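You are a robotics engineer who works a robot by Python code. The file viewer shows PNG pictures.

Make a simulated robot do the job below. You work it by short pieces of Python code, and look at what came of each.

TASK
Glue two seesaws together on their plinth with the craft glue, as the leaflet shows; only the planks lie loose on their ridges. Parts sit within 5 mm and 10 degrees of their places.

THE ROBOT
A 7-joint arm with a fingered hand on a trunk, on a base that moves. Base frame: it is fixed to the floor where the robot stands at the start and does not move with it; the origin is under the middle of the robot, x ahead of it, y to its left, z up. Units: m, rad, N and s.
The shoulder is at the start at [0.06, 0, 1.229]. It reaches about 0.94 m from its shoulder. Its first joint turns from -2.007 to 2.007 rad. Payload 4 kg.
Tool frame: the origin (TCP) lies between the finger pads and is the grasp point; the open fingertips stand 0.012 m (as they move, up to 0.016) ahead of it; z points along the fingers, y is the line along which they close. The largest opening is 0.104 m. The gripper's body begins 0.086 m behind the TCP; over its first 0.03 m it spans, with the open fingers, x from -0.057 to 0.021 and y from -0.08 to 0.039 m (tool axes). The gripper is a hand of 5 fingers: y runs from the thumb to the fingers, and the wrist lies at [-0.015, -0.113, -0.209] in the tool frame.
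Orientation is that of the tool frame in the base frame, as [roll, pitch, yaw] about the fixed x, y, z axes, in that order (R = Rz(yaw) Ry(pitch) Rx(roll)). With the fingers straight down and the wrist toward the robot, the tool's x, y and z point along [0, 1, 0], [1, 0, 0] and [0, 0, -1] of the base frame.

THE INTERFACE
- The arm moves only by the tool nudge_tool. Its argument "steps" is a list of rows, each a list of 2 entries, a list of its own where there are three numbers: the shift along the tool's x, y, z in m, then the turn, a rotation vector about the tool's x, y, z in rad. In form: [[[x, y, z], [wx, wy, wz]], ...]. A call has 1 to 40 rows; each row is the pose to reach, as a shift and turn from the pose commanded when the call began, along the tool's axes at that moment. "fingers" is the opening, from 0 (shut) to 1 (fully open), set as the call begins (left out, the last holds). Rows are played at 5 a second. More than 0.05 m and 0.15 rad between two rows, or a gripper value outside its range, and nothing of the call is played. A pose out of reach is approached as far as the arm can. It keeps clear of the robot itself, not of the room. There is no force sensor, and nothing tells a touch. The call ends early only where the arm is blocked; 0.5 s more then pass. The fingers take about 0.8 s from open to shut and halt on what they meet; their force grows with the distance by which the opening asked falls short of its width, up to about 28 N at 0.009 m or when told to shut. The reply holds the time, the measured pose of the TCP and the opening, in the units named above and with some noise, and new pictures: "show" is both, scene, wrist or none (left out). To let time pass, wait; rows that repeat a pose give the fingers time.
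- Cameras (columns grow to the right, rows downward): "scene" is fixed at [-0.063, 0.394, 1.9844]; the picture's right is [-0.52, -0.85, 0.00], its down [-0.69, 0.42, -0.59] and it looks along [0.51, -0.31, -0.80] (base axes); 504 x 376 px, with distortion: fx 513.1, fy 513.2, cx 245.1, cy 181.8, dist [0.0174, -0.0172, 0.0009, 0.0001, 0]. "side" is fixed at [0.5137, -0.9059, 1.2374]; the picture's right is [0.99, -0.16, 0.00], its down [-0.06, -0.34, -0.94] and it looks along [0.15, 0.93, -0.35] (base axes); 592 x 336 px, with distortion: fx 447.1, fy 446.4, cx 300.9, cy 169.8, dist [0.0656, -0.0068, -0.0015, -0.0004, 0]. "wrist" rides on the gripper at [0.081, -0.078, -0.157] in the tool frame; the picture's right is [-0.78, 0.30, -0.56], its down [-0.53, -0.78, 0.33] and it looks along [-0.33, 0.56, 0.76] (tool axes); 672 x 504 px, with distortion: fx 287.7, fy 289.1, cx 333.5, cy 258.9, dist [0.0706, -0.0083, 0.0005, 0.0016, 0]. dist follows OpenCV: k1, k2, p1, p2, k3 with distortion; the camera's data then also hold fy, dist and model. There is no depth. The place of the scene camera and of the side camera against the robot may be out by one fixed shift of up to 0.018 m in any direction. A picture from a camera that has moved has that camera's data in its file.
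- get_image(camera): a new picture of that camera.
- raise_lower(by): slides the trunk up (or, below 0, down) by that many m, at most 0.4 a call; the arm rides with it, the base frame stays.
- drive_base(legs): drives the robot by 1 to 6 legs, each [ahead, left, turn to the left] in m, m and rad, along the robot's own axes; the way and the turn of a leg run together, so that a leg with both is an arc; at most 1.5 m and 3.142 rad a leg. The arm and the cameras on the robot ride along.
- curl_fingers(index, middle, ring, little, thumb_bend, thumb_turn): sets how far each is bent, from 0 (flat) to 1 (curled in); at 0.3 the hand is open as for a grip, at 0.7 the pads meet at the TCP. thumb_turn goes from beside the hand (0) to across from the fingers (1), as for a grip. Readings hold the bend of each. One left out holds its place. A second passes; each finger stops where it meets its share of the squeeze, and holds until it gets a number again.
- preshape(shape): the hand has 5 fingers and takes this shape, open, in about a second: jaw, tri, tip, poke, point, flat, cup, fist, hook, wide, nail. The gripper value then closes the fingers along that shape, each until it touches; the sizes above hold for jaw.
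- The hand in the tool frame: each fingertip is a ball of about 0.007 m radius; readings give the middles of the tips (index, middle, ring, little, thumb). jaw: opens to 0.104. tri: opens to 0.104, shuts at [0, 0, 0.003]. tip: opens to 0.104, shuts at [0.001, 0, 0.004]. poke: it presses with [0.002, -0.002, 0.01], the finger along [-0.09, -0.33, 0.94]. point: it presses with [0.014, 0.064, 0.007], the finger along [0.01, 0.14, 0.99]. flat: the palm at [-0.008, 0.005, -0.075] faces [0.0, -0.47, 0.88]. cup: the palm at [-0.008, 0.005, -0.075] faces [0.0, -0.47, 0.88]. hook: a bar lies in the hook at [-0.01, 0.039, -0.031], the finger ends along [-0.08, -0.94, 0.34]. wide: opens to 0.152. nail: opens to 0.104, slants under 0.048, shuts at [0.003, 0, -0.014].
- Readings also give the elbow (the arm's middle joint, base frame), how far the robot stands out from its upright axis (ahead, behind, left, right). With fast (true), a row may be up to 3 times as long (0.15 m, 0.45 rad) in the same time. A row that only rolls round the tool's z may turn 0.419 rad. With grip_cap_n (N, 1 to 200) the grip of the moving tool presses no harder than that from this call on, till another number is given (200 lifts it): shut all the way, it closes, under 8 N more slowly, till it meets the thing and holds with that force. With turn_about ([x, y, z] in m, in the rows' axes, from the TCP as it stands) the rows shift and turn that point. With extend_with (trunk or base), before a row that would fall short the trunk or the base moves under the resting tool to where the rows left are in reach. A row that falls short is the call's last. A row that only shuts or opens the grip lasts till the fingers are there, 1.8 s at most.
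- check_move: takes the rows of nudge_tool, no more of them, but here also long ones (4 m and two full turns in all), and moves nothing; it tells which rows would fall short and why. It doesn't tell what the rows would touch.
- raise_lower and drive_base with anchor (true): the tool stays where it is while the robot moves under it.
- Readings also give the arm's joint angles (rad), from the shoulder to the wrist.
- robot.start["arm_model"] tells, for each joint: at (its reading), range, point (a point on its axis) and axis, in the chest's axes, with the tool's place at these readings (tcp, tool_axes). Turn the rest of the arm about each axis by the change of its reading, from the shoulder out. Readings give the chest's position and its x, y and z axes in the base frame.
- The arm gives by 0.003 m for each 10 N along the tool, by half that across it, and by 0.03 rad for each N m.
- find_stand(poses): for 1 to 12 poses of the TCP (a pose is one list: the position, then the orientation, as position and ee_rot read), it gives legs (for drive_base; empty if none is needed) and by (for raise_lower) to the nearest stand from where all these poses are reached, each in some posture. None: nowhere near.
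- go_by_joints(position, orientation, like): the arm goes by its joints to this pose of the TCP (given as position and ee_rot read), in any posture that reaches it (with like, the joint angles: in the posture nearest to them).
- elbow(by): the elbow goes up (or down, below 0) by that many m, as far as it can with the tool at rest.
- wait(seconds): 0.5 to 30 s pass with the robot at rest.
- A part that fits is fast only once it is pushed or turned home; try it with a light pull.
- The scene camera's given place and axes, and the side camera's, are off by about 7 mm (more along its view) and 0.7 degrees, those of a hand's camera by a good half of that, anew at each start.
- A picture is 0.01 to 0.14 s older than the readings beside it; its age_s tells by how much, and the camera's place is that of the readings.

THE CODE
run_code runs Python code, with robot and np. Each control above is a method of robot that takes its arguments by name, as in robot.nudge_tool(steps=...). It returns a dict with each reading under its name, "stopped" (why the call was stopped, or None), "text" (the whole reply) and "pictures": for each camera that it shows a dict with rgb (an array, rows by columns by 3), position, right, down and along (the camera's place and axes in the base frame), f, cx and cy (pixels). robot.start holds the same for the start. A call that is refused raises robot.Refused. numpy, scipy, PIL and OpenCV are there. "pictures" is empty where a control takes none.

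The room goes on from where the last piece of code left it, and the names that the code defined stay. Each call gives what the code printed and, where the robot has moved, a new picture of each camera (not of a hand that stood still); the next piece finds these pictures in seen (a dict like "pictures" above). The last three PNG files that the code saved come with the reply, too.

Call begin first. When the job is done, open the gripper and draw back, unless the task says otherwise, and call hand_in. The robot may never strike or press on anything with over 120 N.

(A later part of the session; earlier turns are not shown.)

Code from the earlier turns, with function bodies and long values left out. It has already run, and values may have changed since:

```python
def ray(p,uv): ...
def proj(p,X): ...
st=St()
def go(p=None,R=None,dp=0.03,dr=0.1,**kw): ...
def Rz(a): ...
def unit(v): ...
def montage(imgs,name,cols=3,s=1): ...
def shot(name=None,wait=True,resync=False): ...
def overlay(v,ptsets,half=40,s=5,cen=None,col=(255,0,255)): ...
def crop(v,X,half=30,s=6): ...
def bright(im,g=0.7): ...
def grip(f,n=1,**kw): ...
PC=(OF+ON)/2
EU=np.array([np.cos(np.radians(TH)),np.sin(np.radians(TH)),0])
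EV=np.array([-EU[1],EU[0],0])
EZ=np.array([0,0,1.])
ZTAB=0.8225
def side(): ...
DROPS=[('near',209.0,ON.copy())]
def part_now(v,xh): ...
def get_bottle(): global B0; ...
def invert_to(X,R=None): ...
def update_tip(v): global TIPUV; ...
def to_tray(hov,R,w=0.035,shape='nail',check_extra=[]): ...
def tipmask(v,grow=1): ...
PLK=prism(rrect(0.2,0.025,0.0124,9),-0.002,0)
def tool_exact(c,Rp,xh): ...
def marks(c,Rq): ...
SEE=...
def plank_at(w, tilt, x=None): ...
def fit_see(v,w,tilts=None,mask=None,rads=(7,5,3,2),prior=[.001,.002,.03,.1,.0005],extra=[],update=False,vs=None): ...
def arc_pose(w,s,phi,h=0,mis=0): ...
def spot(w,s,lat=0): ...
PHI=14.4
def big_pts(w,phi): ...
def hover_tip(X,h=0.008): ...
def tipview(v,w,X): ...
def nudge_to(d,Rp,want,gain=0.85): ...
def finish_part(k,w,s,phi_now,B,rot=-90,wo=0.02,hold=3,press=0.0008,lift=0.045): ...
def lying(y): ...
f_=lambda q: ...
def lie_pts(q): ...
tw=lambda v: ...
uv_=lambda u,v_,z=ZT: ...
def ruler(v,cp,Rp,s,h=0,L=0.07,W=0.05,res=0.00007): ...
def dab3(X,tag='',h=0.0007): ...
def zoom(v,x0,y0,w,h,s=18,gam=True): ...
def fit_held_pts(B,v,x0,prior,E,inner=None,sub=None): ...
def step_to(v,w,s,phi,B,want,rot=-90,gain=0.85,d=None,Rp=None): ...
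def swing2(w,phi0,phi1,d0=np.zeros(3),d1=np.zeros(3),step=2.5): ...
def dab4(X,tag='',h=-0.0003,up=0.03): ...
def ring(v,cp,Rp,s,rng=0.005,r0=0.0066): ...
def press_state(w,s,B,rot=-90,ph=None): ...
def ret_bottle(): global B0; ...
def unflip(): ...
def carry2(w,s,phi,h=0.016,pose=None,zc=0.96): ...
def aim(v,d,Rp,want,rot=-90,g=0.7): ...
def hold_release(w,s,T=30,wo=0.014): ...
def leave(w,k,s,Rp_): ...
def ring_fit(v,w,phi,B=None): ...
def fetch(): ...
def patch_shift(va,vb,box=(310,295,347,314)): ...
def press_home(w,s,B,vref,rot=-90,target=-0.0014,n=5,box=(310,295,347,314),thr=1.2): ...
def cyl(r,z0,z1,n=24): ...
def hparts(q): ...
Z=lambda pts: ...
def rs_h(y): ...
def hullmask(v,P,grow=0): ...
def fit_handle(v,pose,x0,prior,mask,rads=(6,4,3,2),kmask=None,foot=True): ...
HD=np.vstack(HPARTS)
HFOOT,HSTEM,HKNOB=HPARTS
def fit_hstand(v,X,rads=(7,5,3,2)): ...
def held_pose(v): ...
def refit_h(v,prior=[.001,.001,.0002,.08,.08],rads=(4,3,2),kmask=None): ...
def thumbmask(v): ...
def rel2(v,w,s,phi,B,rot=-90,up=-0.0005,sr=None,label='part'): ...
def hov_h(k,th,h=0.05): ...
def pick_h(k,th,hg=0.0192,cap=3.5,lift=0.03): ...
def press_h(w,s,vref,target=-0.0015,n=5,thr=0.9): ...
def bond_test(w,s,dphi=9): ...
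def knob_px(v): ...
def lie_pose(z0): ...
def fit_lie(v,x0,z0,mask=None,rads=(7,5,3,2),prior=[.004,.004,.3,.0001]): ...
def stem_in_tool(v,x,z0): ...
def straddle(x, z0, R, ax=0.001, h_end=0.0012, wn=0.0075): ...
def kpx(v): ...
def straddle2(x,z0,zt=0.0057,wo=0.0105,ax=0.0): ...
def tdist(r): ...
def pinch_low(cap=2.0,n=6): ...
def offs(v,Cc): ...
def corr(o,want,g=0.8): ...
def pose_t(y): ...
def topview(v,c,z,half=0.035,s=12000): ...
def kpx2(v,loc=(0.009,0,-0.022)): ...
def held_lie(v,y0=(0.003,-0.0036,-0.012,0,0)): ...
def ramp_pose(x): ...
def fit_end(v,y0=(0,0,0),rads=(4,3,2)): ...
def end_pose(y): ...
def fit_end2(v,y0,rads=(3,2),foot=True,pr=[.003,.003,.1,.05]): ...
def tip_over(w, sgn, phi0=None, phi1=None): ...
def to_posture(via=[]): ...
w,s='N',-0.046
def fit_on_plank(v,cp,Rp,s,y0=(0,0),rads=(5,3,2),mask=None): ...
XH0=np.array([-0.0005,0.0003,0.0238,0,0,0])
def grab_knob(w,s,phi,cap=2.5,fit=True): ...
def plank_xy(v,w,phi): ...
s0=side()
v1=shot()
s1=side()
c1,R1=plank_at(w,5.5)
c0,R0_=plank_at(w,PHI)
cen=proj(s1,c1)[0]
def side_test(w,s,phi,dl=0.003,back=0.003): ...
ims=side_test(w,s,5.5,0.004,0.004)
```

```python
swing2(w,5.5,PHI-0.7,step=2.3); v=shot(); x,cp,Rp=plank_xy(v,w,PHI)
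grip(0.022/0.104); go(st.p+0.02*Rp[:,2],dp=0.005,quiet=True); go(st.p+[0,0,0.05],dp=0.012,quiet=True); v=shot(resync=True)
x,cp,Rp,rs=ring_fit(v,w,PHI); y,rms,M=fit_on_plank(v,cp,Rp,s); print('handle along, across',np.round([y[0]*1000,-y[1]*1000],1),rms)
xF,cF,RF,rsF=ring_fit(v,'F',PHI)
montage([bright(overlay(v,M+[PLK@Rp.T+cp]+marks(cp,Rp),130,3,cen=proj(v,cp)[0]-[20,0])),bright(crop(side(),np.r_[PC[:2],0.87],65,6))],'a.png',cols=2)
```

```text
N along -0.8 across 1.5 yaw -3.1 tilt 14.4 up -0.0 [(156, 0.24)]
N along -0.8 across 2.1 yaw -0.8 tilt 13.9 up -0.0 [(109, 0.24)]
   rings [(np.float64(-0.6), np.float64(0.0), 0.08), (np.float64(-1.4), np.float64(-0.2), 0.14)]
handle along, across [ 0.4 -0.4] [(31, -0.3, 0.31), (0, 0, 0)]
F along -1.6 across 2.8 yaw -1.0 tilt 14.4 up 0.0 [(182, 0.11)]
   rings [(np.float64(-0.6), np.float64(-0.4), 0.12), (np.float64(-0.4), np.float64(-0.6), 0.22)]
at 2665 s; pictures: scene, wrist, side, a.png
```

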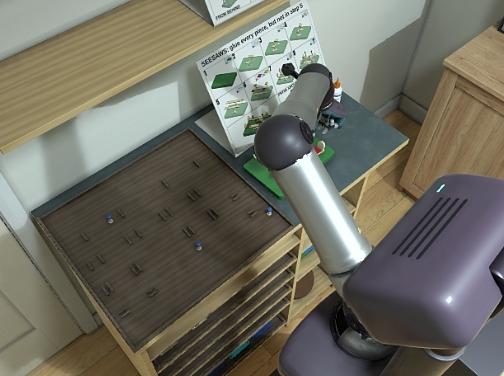

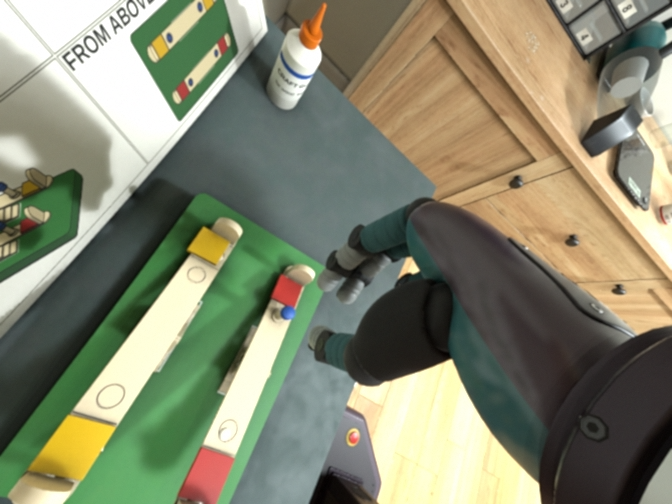

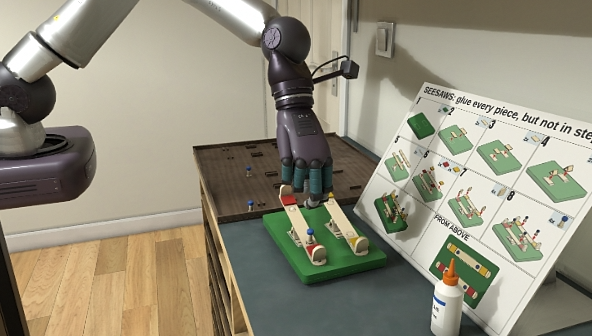

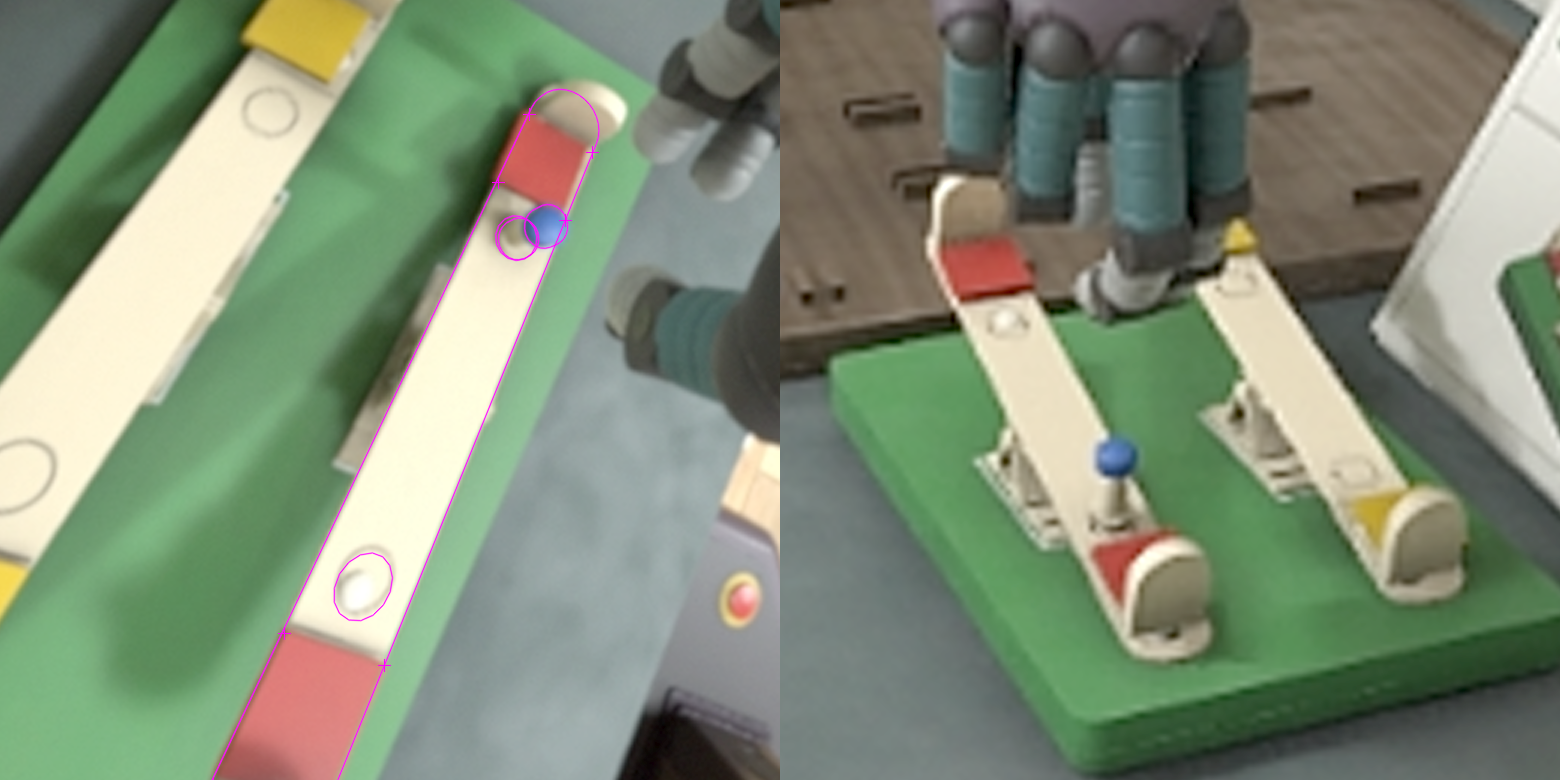

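```python
SEE['N']['x']=np.array([-0.0012,0.0018,np.radians(-1.0),np.radians(PHI),0]); SEE['F']['x']=np.array([-0.002,0.0026,np.radians(-0.9),np.radians(PHI),0])
B0=np.array([0.7885,-0.460,ZTAB])
to_posture(); i0=get_bottle(); print(st.last['joint angles'])
w,s='F',0.046; X=spot(w,s,0.005)
v=invert_to(X+[0,0,0.008]); update_tip(v); v=hover_tip(X,0.012); im=tipview(v,w,X)
montage([bright(im),bright(crop(side(),X+[0,0,0.02],45,8))],'a.png',cols=2)
```

```text
before [0.215, 0.044, -0.414, 2.009, 0.658, 0.654, -1.066]
posture [-0.4, 0.068, -1.052, 2.018, -2.417, -0.67, 2.018] None
every row is in reach
t 2677.6 pos [ 0.6705 -0.5161  0.9795] err mm [ 0.5 -0.3 -0.2] rot 0.0026 w 0.0213
bottle [ 0.7908 -0.4588  0.8223] [ 0.0023  0.0012 -0.0002] 0.3276338593421002
w 0.0323 prior tip [ 0.0605 -0.002  -0.0119] fit (array([ 0.0607, -0.001 , -0.0143]), array([ 0.9691, -0.0006, -0.2468]), 0.2062948605593533)
[0.799, 1.333, -0.374, 1.045, -0.677, -0.929, 2.218]
t 2694.6 pos [ 0.7433 -0.1591  1.0055] err mm [-1.9 -0.1 -1.9] rot 0.0038 w 0.0327
[-0.14, 1.18, -1.307, 1.735, -0.77, -1.702, -0.106] [0.4581, 0.0857, 1.2134]
tip-X [ 0.9  0.1 12.2]
at 2698 s; pictures: scene, wrist, side, a.png
```

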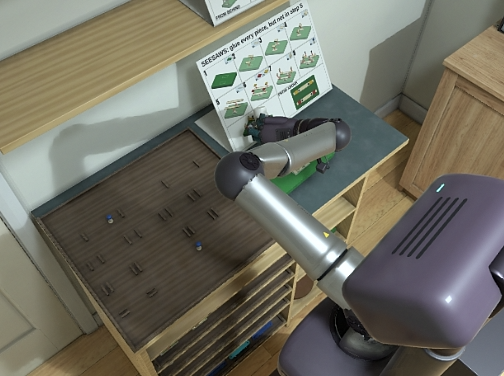

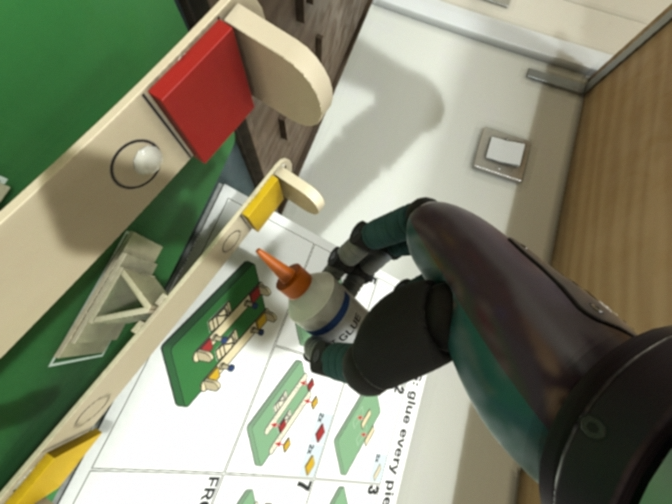

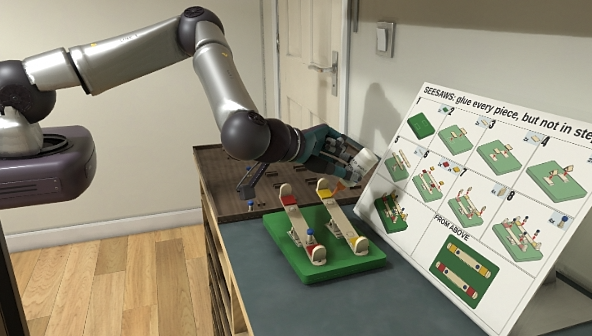

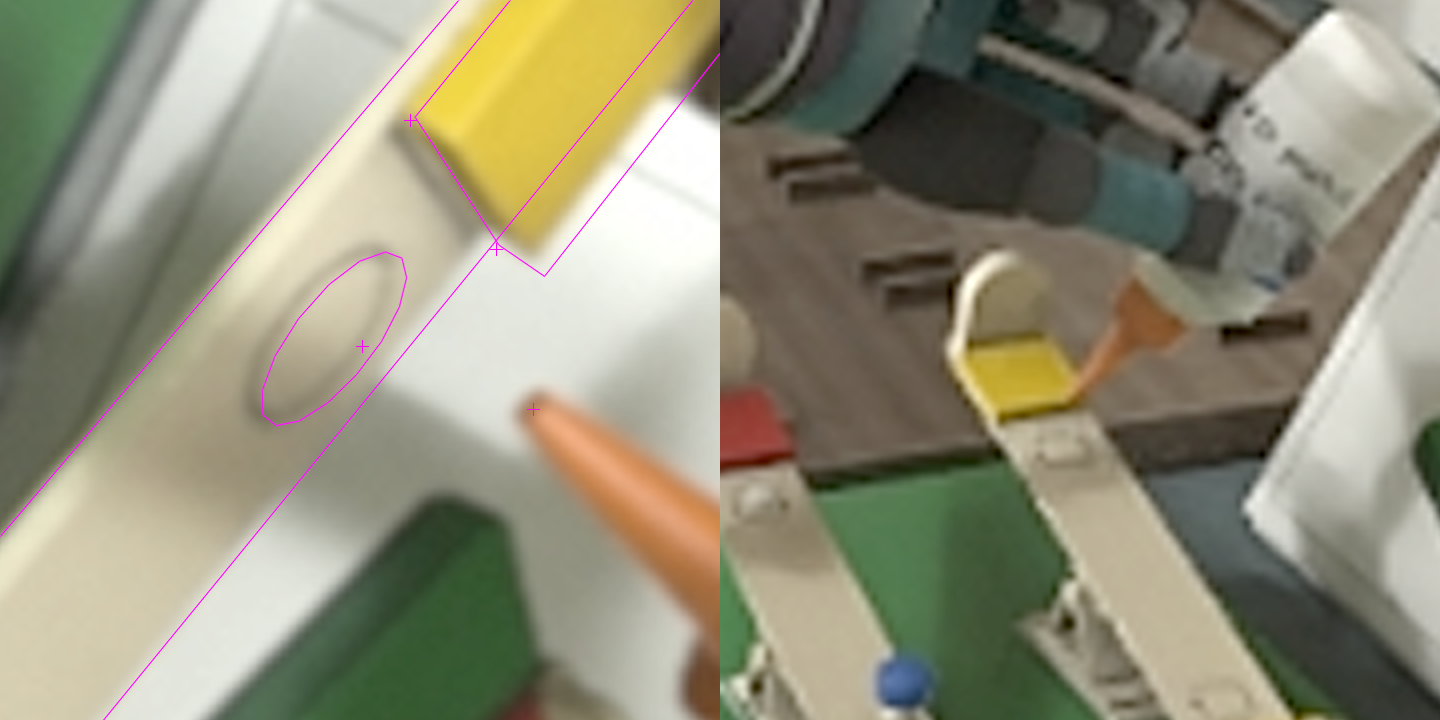

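```python
ims,v=dab4(X-0.001*EV,'F left handle',h=-0.0013); TD=DROPS[-1][1]; montage([bright(i) for i in ims],'a.png',cols=3)
```

```text
dab F left handle 2701.1 off mm [-0.2  0.  -1.4]
at 2703 s; pictures: scene, wrist, side, a.png
```

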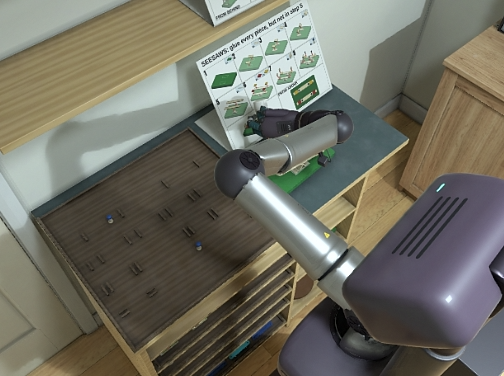

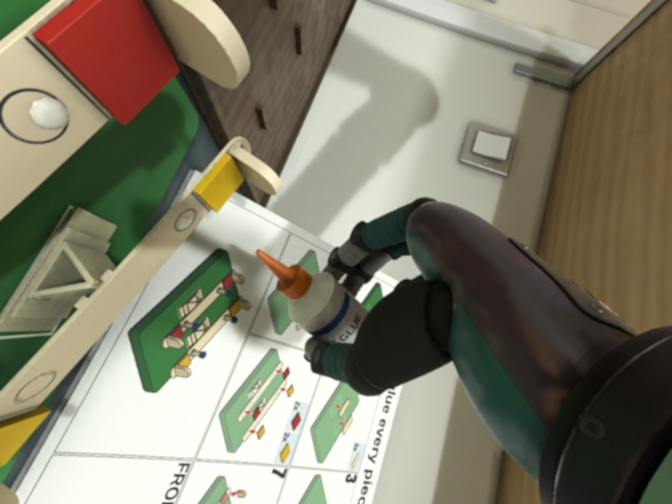

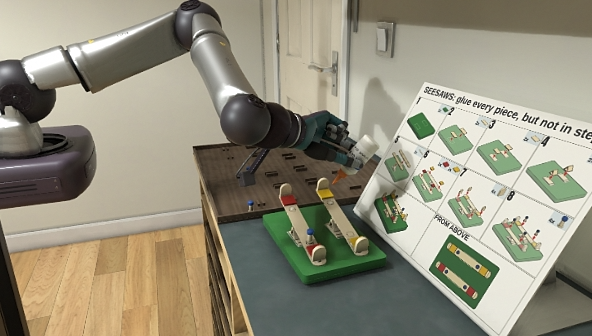

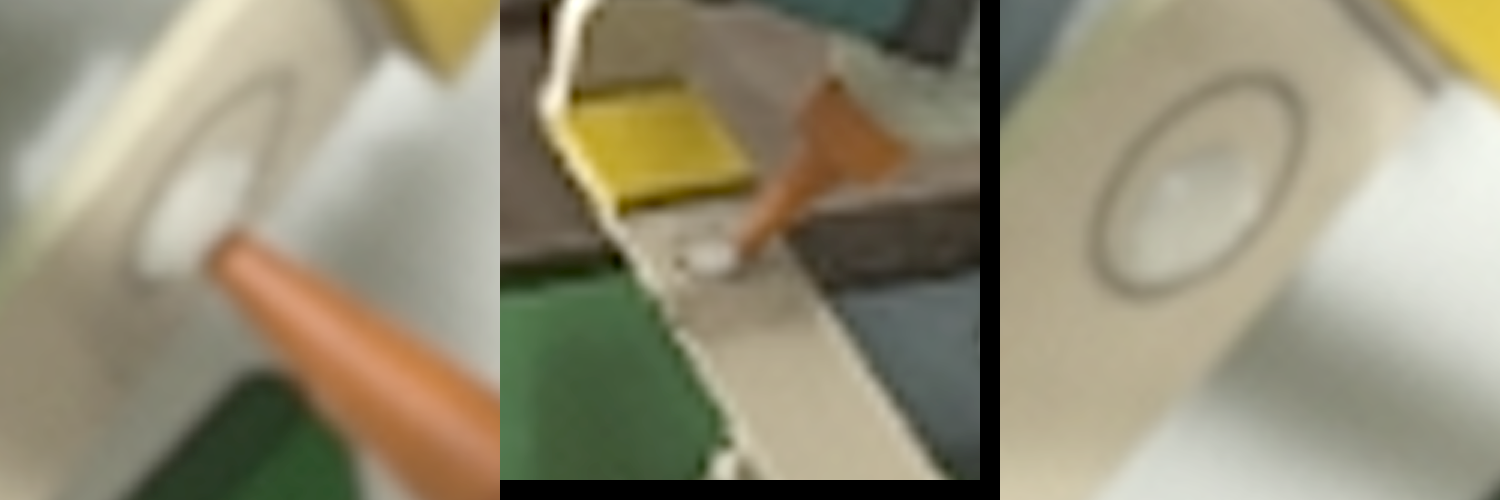

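```python
ib=ret_bottle()
k='hB'; th=-20; hv,Rh=hov_h(k,th)
r=to_tray(hv,Rh,w=0.026,shape='tri'); ims,v=pick_h(k,th,hg=0.0205,cap=2.5,lift=0.03); print(st.last['joint angles'])
z0=st.xh[2]; st.xh=np.array([-0.0005,0.0003,z0,0,0,0]); st.xh,rms,M=refit_h(v,prior=[.001,.001,.0002,.04,.04],rads=(2.5,2),kmask=thumbmask(v)); ims[3]=bright(overlay(v,M,33,6))
montage(ims,'a.png',cols=5)
```

```text
base [ 0.7921 -0.4577  0.8348] axis [-0.0728 -0.0484  0.9962] e 0.21413653082623796
now [ 0.7847 -0.4652  0.8309] [-0.0094 -0.0065  0.9999]
0.008694509655341942 0.01033569298037077
bottle at [ 0.7807 -0.4655  0.822 ] [-0.0009 -0.0008  1.    ] 0.34139173773920106 t 2715.6
hB seen [-1.7 -0.8] [(36, -0.04, 0.07), (21, -0.02, 0.17)] [  9.4  20.8   4.2  -8.5  20.3   3.6   0.1 -20.8   1.9]
open: base in tool [ 1.5  0.8 24. ] [(39, 0.0, 0.14), (22, -0.09, 0.22)]
open: base in tool [-0.3  1.  25.2] [(39, 0.05, 0.12), (23, -0.12, 0.22)]
closed w 0.0056 tips [  9.2  10.1   4.1  -9.6   6.1   3.8  -0.2 -12.2   3.9] base z 25.2
in hand [-3.2  3.1 25.2] [-4.5 -8. ] [(31, 0.02, 0.22), (14, -0.15, 0.47)] tips [  9.2  10.1   4.1  -0.2 -12.2   3.9]
[  9.2  10.1   4.1  -9.6   6.1   3.8  -0.2 -12.2   3.9] 2730.0
[-1.121, 0.714, -0.883, 2.079, -0.023, 0.176, 1.023]
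in hand [-0.  -0.4 25.2] [4.6 0.3] [(31, 0.19, 0.29), (11, 0.3, 0.69)] tips [  9.2  10.1   4.1  -0.2 -12.2   3.9]
at 2730 s; pictures: scene, wrist, side, a.png
```

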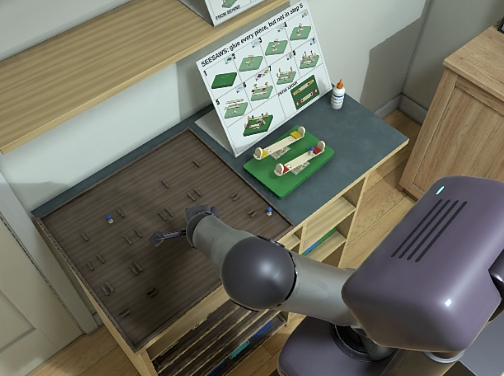

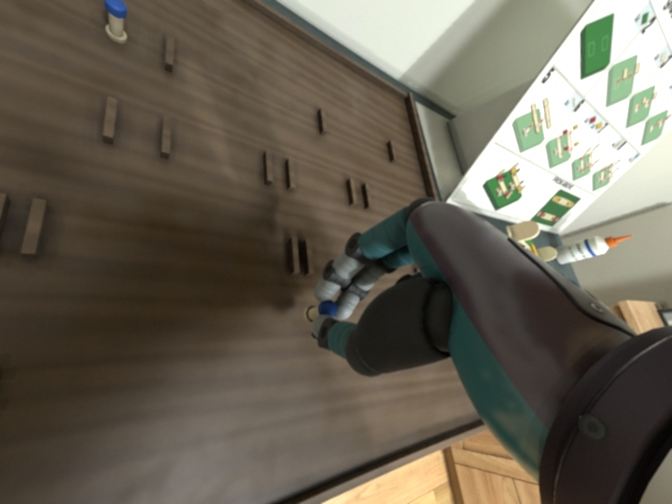

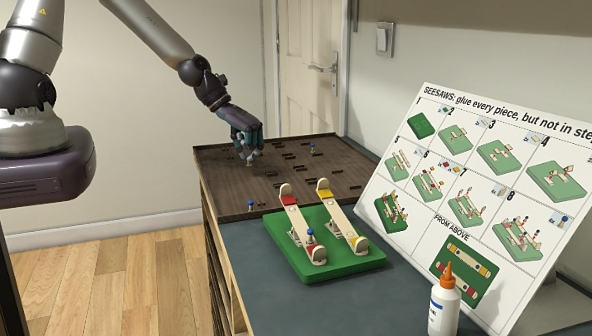

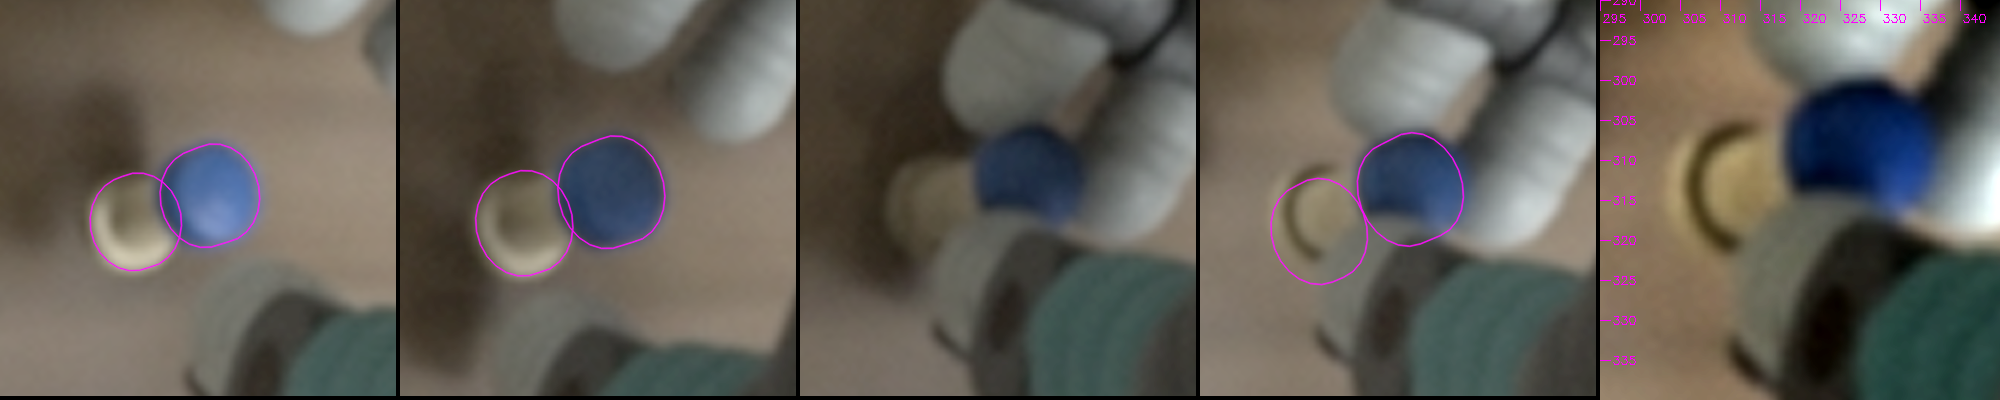

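```python
def xh_from_px(v,foot,knob,z0):
    def at(uv,z):
        d=v['R'].T@ray(v,np.array(uv,float))[0]; o=v['R'].T@(v['position']-v['p']); return o+d*(z-o[2])/d[2]
    f=at(foot,z0-0.0012); k_=at(knob,z0-0.0205); a=unit(f-k_); rv=np.cross(EZ,a); b=f+a*0.0012
    return np.r_[b,rv[0],rv[1],0]
st.xh=xh_from_px(v,(311.7,313),(327.5,308.3),0.0252); print(np.round(st.xh[:3]*1000,1),np.degrees(st.xh[3:]))
c,Rq=part_now(v,st.xh); im0=bright(overlay(v,[HKNOB@Rq.T+c,HFOOT@Rq.T+c],25,11)); kA=knob_px(v)
v=carry2(w,s,PHI,h=0.014,zc=0.975); print('knob',kA,knob_px(v))
x,d,Rp,im=rel2(v,w,s,PHI,HD); print(v['clock'],'age',v['clock']-TD); c,Rq=part_now(v,st.xh)
montage([im0,bright(im),bright(overlay(v,[HKNOB@Rq.T+c,HFOOT@Rq.T+c],25,11))],'a.png',cols=3)
```

```text
[ 1.1  1.9 25.2] [0.0871 3.004  0.    ]
[-0.115, 0.923, -0.789, 1.333, 0.284, 0.944, 0.991]
knob (array([328.7288, 308.4834]), np.float64(206.625)) (array([329.1772, 308.1357]), np.float64(242.3125))
F along -1.3 across 2.8 yaw -1.1 tilt 14.4 up 0.0 [(62, 0.13)]
   part t 2734: along -0.3 across 0.7 up 15.0 | roll -0.1 pitch -0.3 yaw 0.3 | ring 0.2 -0.4 0.11
2733.9 age 32.80000000000018
at 2734 s; pictures: scene, wrist, side, a.png
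```

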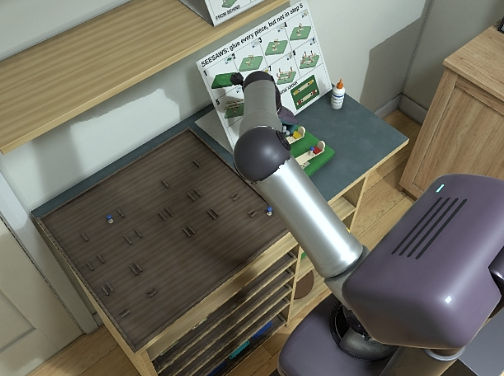

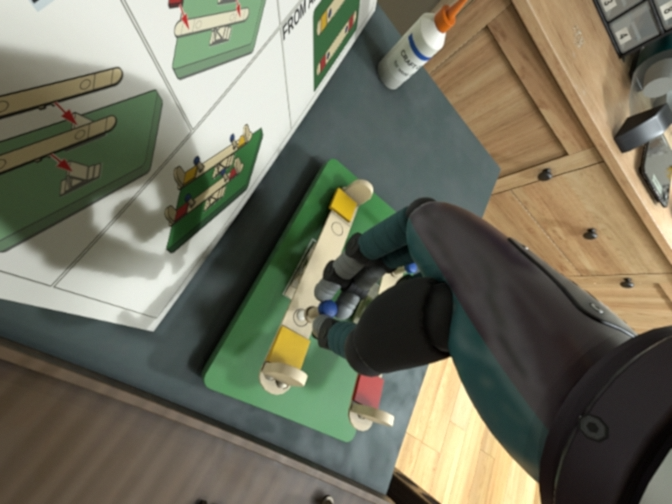

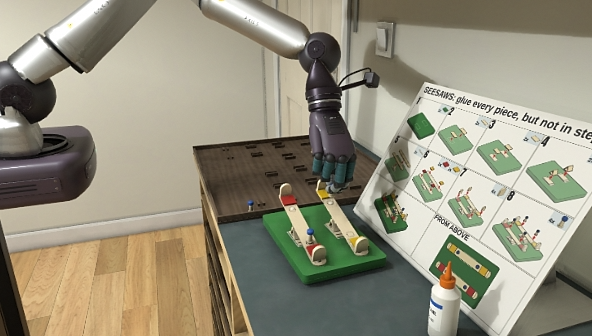

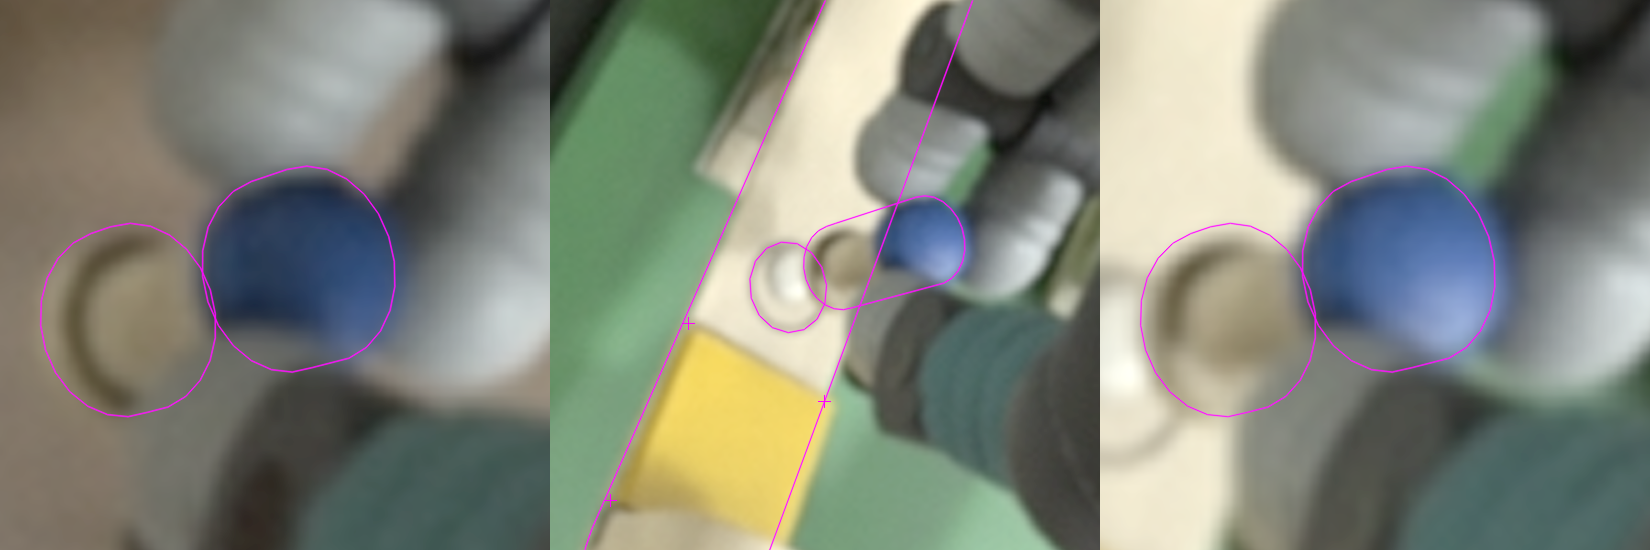

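```python
v=aim(v,d,Rp,[0.0003,0,0.004]); x,d,Rp,im0=rel2(v,w,s,PHI,HD); k0=knob_px(v)
e=np.array([0.0003,0,0.0])-d; e[:2]*=0.85
r=swing2(w,PHI,-11.0,d0=e,step=2.6); v=shot(); x,d,Rp,im=rel2(v,w,s,-11.0,HD); print('knob',np.round(knob_px(v)[0]-k0[0],2),v['clock']-TD,np.round(v['tips'][[0,4]].ravel()*1000,1))
montage([bright(im0),bright(im),bright(crop(side(),spot(w,s)+[0,0,-0.01],34,8))],'a.png',cols=3)
```

```text
F along -2.8 across 2.3 yaw -1.2 tilt 14.4 up 0.0 [(61, 0.3)]
   part t 2736: along 0.4 across -0.1 up 3.4 | roll 0.3 pitch 0.0 yaw 0.3 | ring -0.6 0.2 0.08
F along -0.6 across 3.3 yaw -1.6 tilt -11.0 up -0.0 [(76, 0.28)]
   part t 2739: along -1.2 across -0.3 up -1.1 | roll -0.0 pitch 0.1 yaw 0.8 | ring -1.2 -0.2 0.08
knob [-1.75 -0.78] 37.70000000000027 [  9.2  10.1   4.1  -0.2 -12.2   3.9]
at 2739 s; pictures: scene, wrist, side, a.png
```

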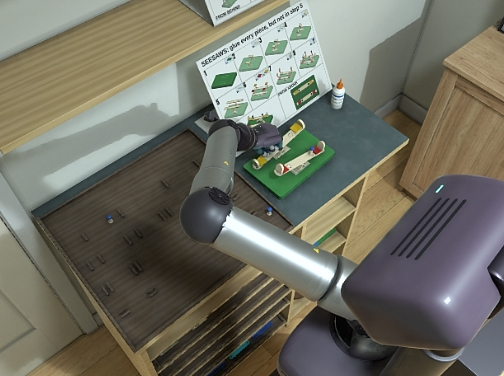

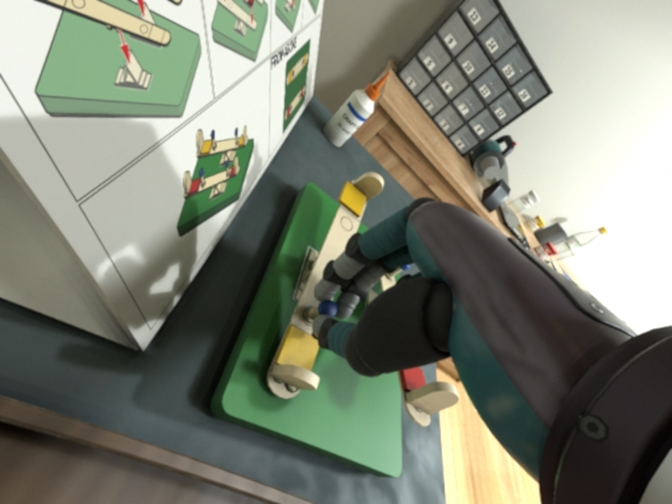

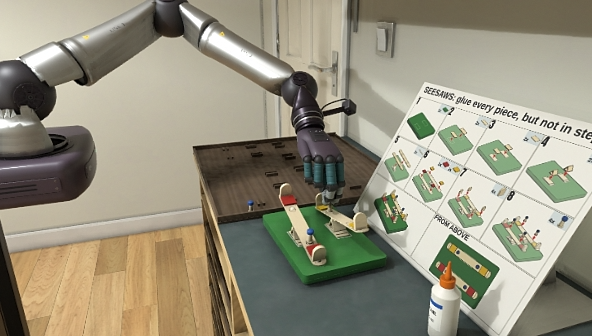

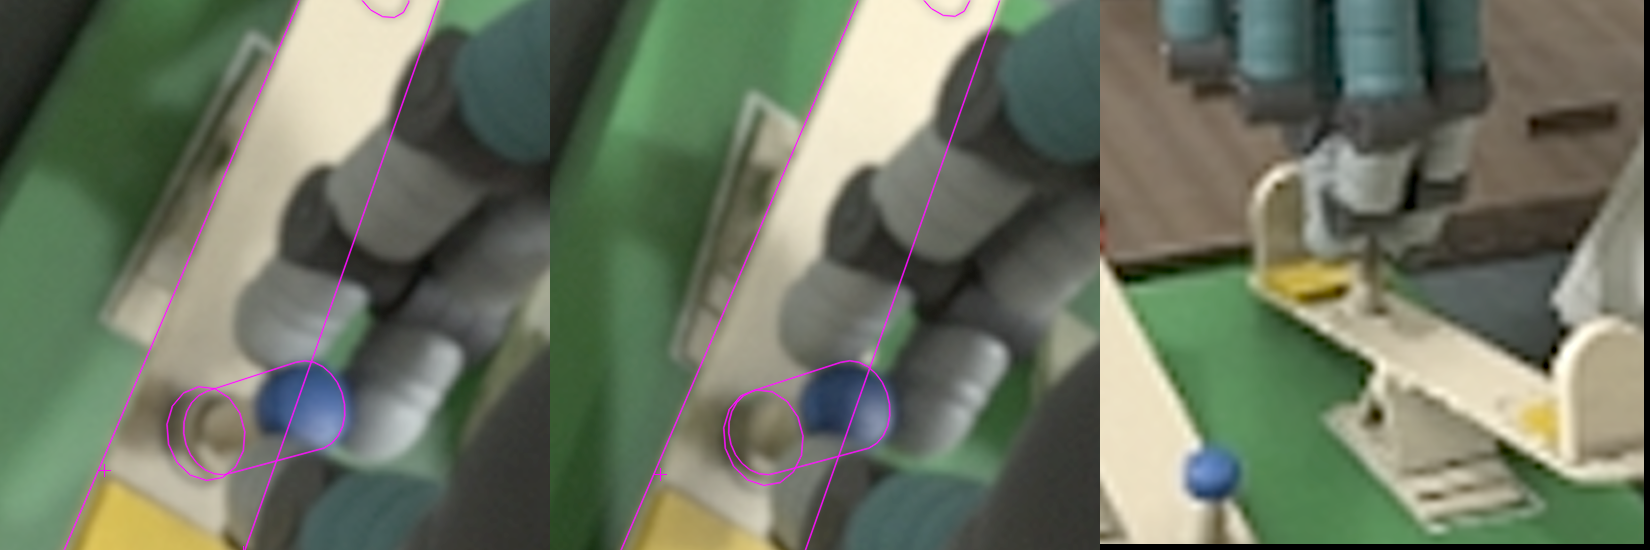

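```python
def finish_h(w,s,k,ph0,d1):
    vref=shot(wait=False); k0=knob_px(vref)[0]; ph1=-np.sign(s)*PHI
    swing2(w,ph0,ph1,d1=d1,step=1.8); ims=[zoom(vref,290,285,60,55,8)]
    for i in range(3):
        v,d,h,Rp_,im=press_state(w,s,HD); ims.append(zoom(v,290,285,60,55,8)); sh=knob_px(v)[0]-k0; print('   knob shift',np.round(sh,2),v['clock']-TD)
        if (h[2]<-0.0009 and np.linalg.norm(sh)>0.4) or h[2]<-0.002 or i==2: break
        go(st.p-Rp_[:,2]*np.clip(h[2]+0.0013,0.0007,0.0012),quiet=True)
    v=leave(w,k,s,Rp_); SEE[w]['x'][3]=np.radians(ph1); ims.append(bright(crop(v,spot(w,s)+[0,0,0.01],30,8))); return v,ims
v,ims=finish_h(w,s,'hB',-11.0,[0.001,0,-0.0001]); montage(ims[-4:],'a.png',cols=4)
```

```text
F along 1.1 across 2.0 yaw -1.2 tilt -14.4 up -0.0 [(79, 0.27)]
   part t 2741: along -2.3 across 0.4 up -0.0 | roll -0.1 pitch 0.1 yaw 0.4 | ring -0.2 -0.2 0.07
   over rest [ 0.8 -0.3 -0.5] err [-1.1  0.6 -0.5] tips [  9.2  10.1   4.1  -0.2 -12.2   3.9]
   knob shift [0.13 0.02] 39.5
F along 2.1 across 1.9 yaw -1.2 tilt -14.4 up -0.0 [(84, 0.33)]
   part t 2742: along -2.6 across -0.9 up -1.4 | roll -0.1 pitch 0.1 yaw 0.4 | ring 0.4 -0.2 0.08
   over rest [ 2.   1.2 -1.9] err [ 0.1  2.  -1.1] tips [  9.2  10.1   4.1  -0.2 -12.2   3.9]
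   knob shift [ 0.46 -0.43] 40.5
at 2746 s; pictures: scene, wrist, side, a.png
```

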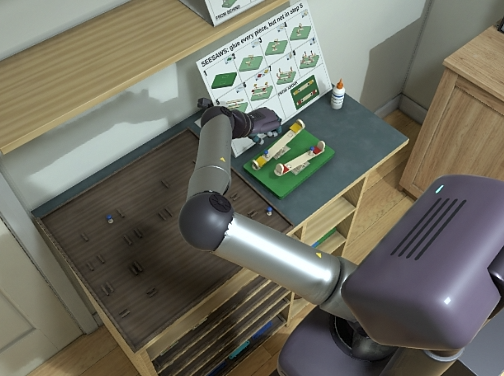

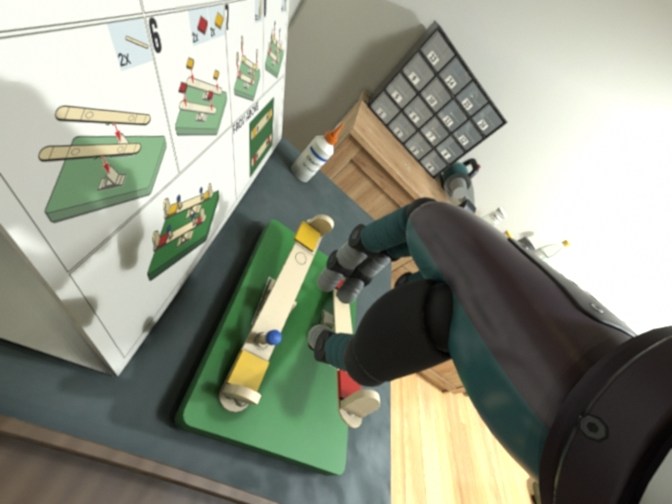

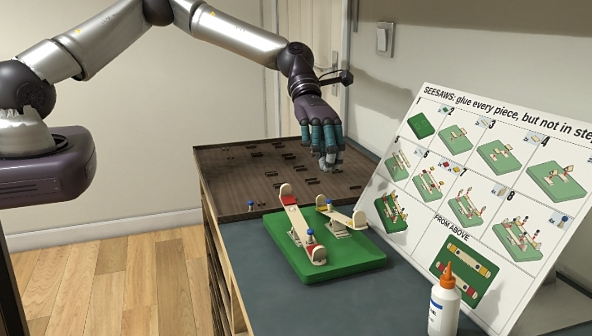

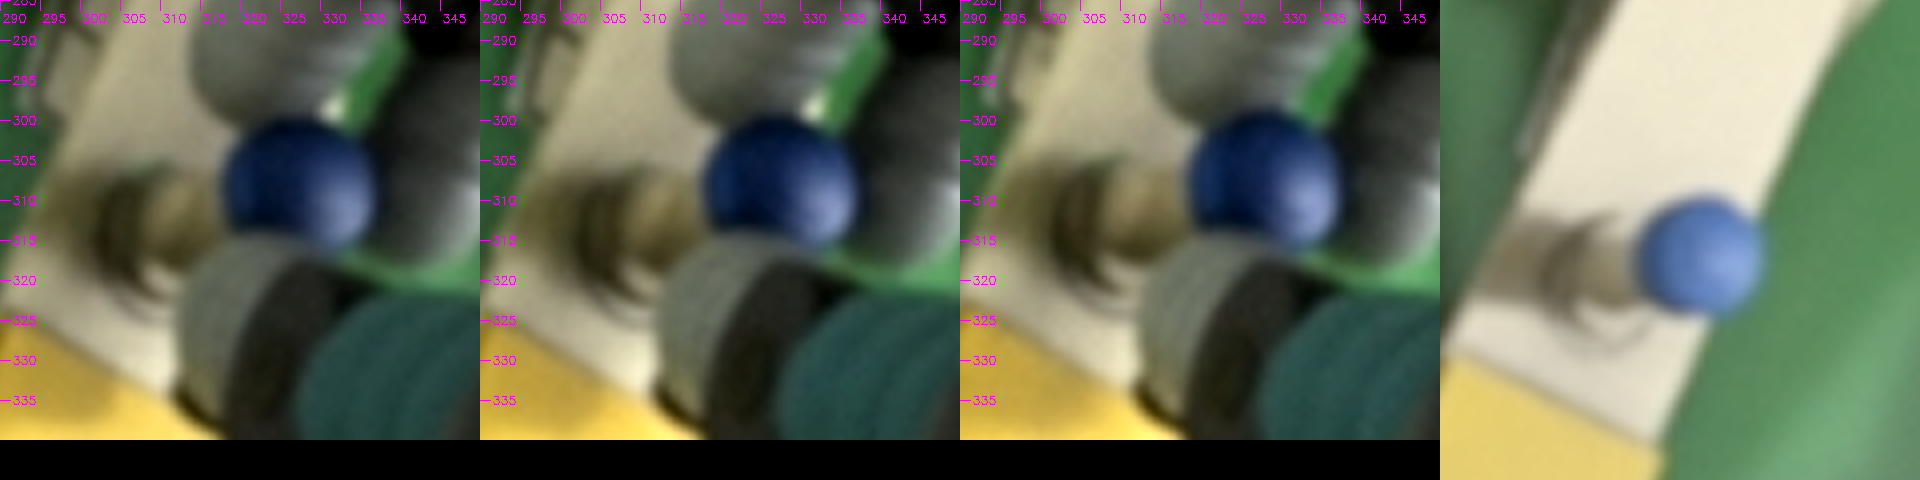

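```python
st.last=robot.wait(seconds=30); st.last=robot.wait(seconds=8); SEE[w]['x'][:3]=[0.001,0.0022,np.radians(-1.1)]
v=shot(resync=True); x,cp,Rp,rs=ring_fit(v,w,-PHI); y,rms,M=fit_on_plank(v,cp,Rp,s); print('handle along, across',np.round([y[0]*1000,-y[1]*1000],1),rms)
montage([bright(overlay(v,M+[PLK@Rp.T+cp]+marks(cp,Rp),110,4,cen=proj(v,cp+Rp[:,0]*0.02)[0])),bright(crop(side(),spot(w,0),55,8))],'a.png',cols=2)
```

```text
F along 0.3 across 3.6 yaw -1.6 tilt -14.3 up 0.0 [(85, 0.12)]
   rings [(np.float64(0.6), np.float64(-0.4), 0.07), (np.float64(-0.8), np.float64(0.2), 0.09)]
handle along, across [-1.3 -0.6] [(33, -0.26, 0.34), (0, 0, 0)]
at 2785 s; pictures: scene, wrist, side, a.png
```

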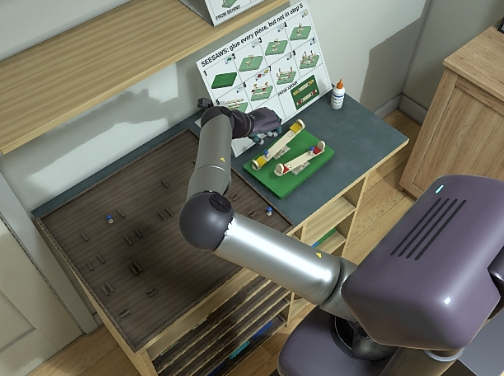

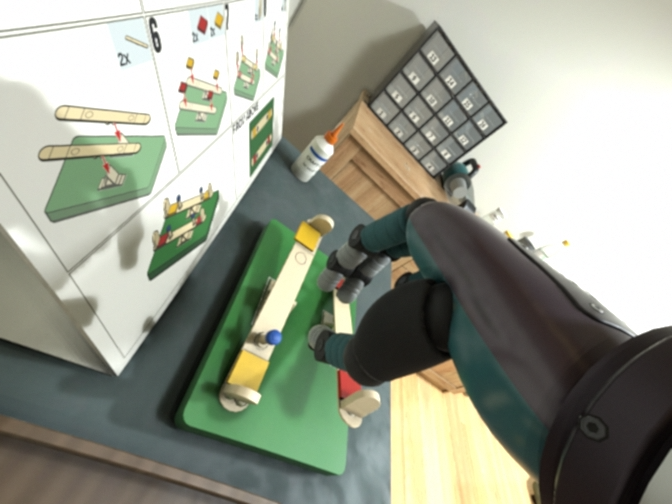

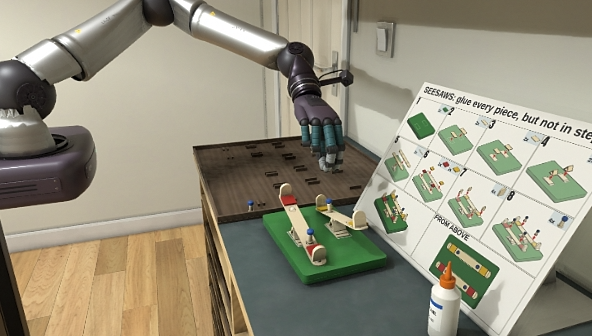

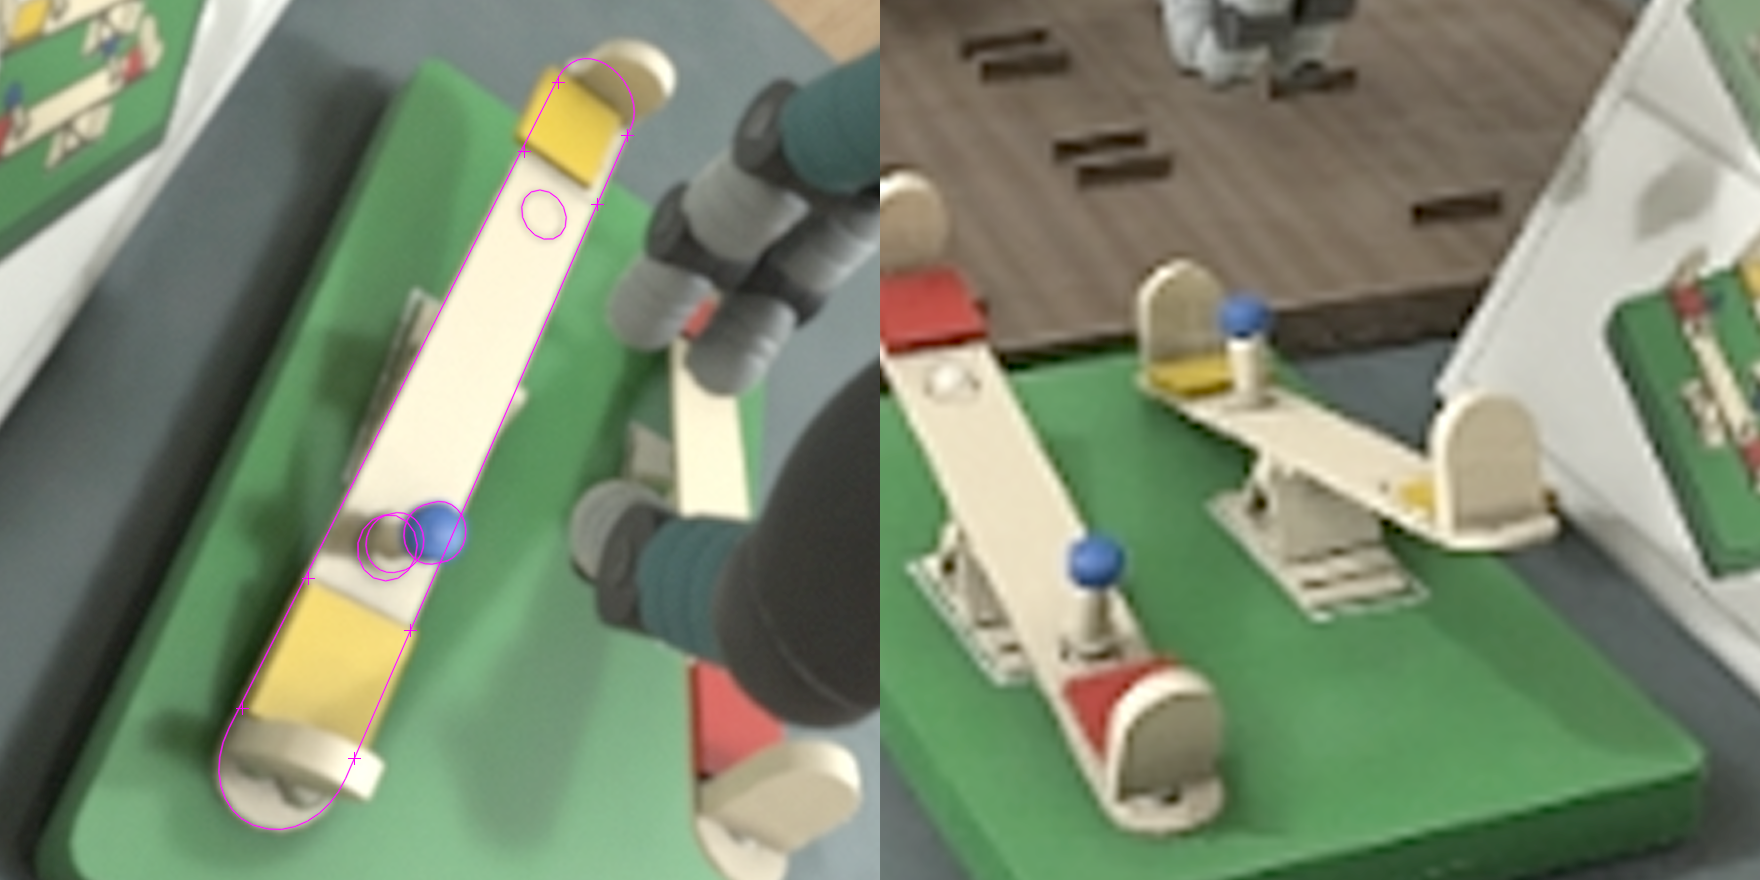

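```python
SEE[w]['x'][:3]=[0.0004,0.003,np.radians(-1.3)]
v=grab_knob(w,s,-PHI); st.p,st.R=v['p'].copy(),v['R'].copy(); swing2(w,-PHI,-5.5,step=2.3); v=shot()
ims=side_test(w,s,-5.5,-0.004,-0.0003); montage(ims,'a.png',cols=3)
```

```text
knob at [-0.9  0.2] [(36, 0.06, 0.33), (0, 0, 0)]
off in tool [ 0.6 -0.2 -0.9]
[  9.6   6.5   4.6  -7.8   6.9   3.   -1.4 -12.5   3. ]
F along 0.9 across 2.0 yaw 0.6 tilt -5.5 up 0.0 [(76, 0.34)]
F along 0.7 across -0.1 yaw 1.8 tilt -5.5 up 0.0 [(71, 0.21)]
hand moved -3.8 plank at handle moved -3.2 knob px [-0.05 -0.15]
F along 0.7 across -0.1 yaw 1.8 tilt -5.5 up 0.0 [(71, 0.19)]
at 2794 s; pictures: scene, wrist, side, a.png
```

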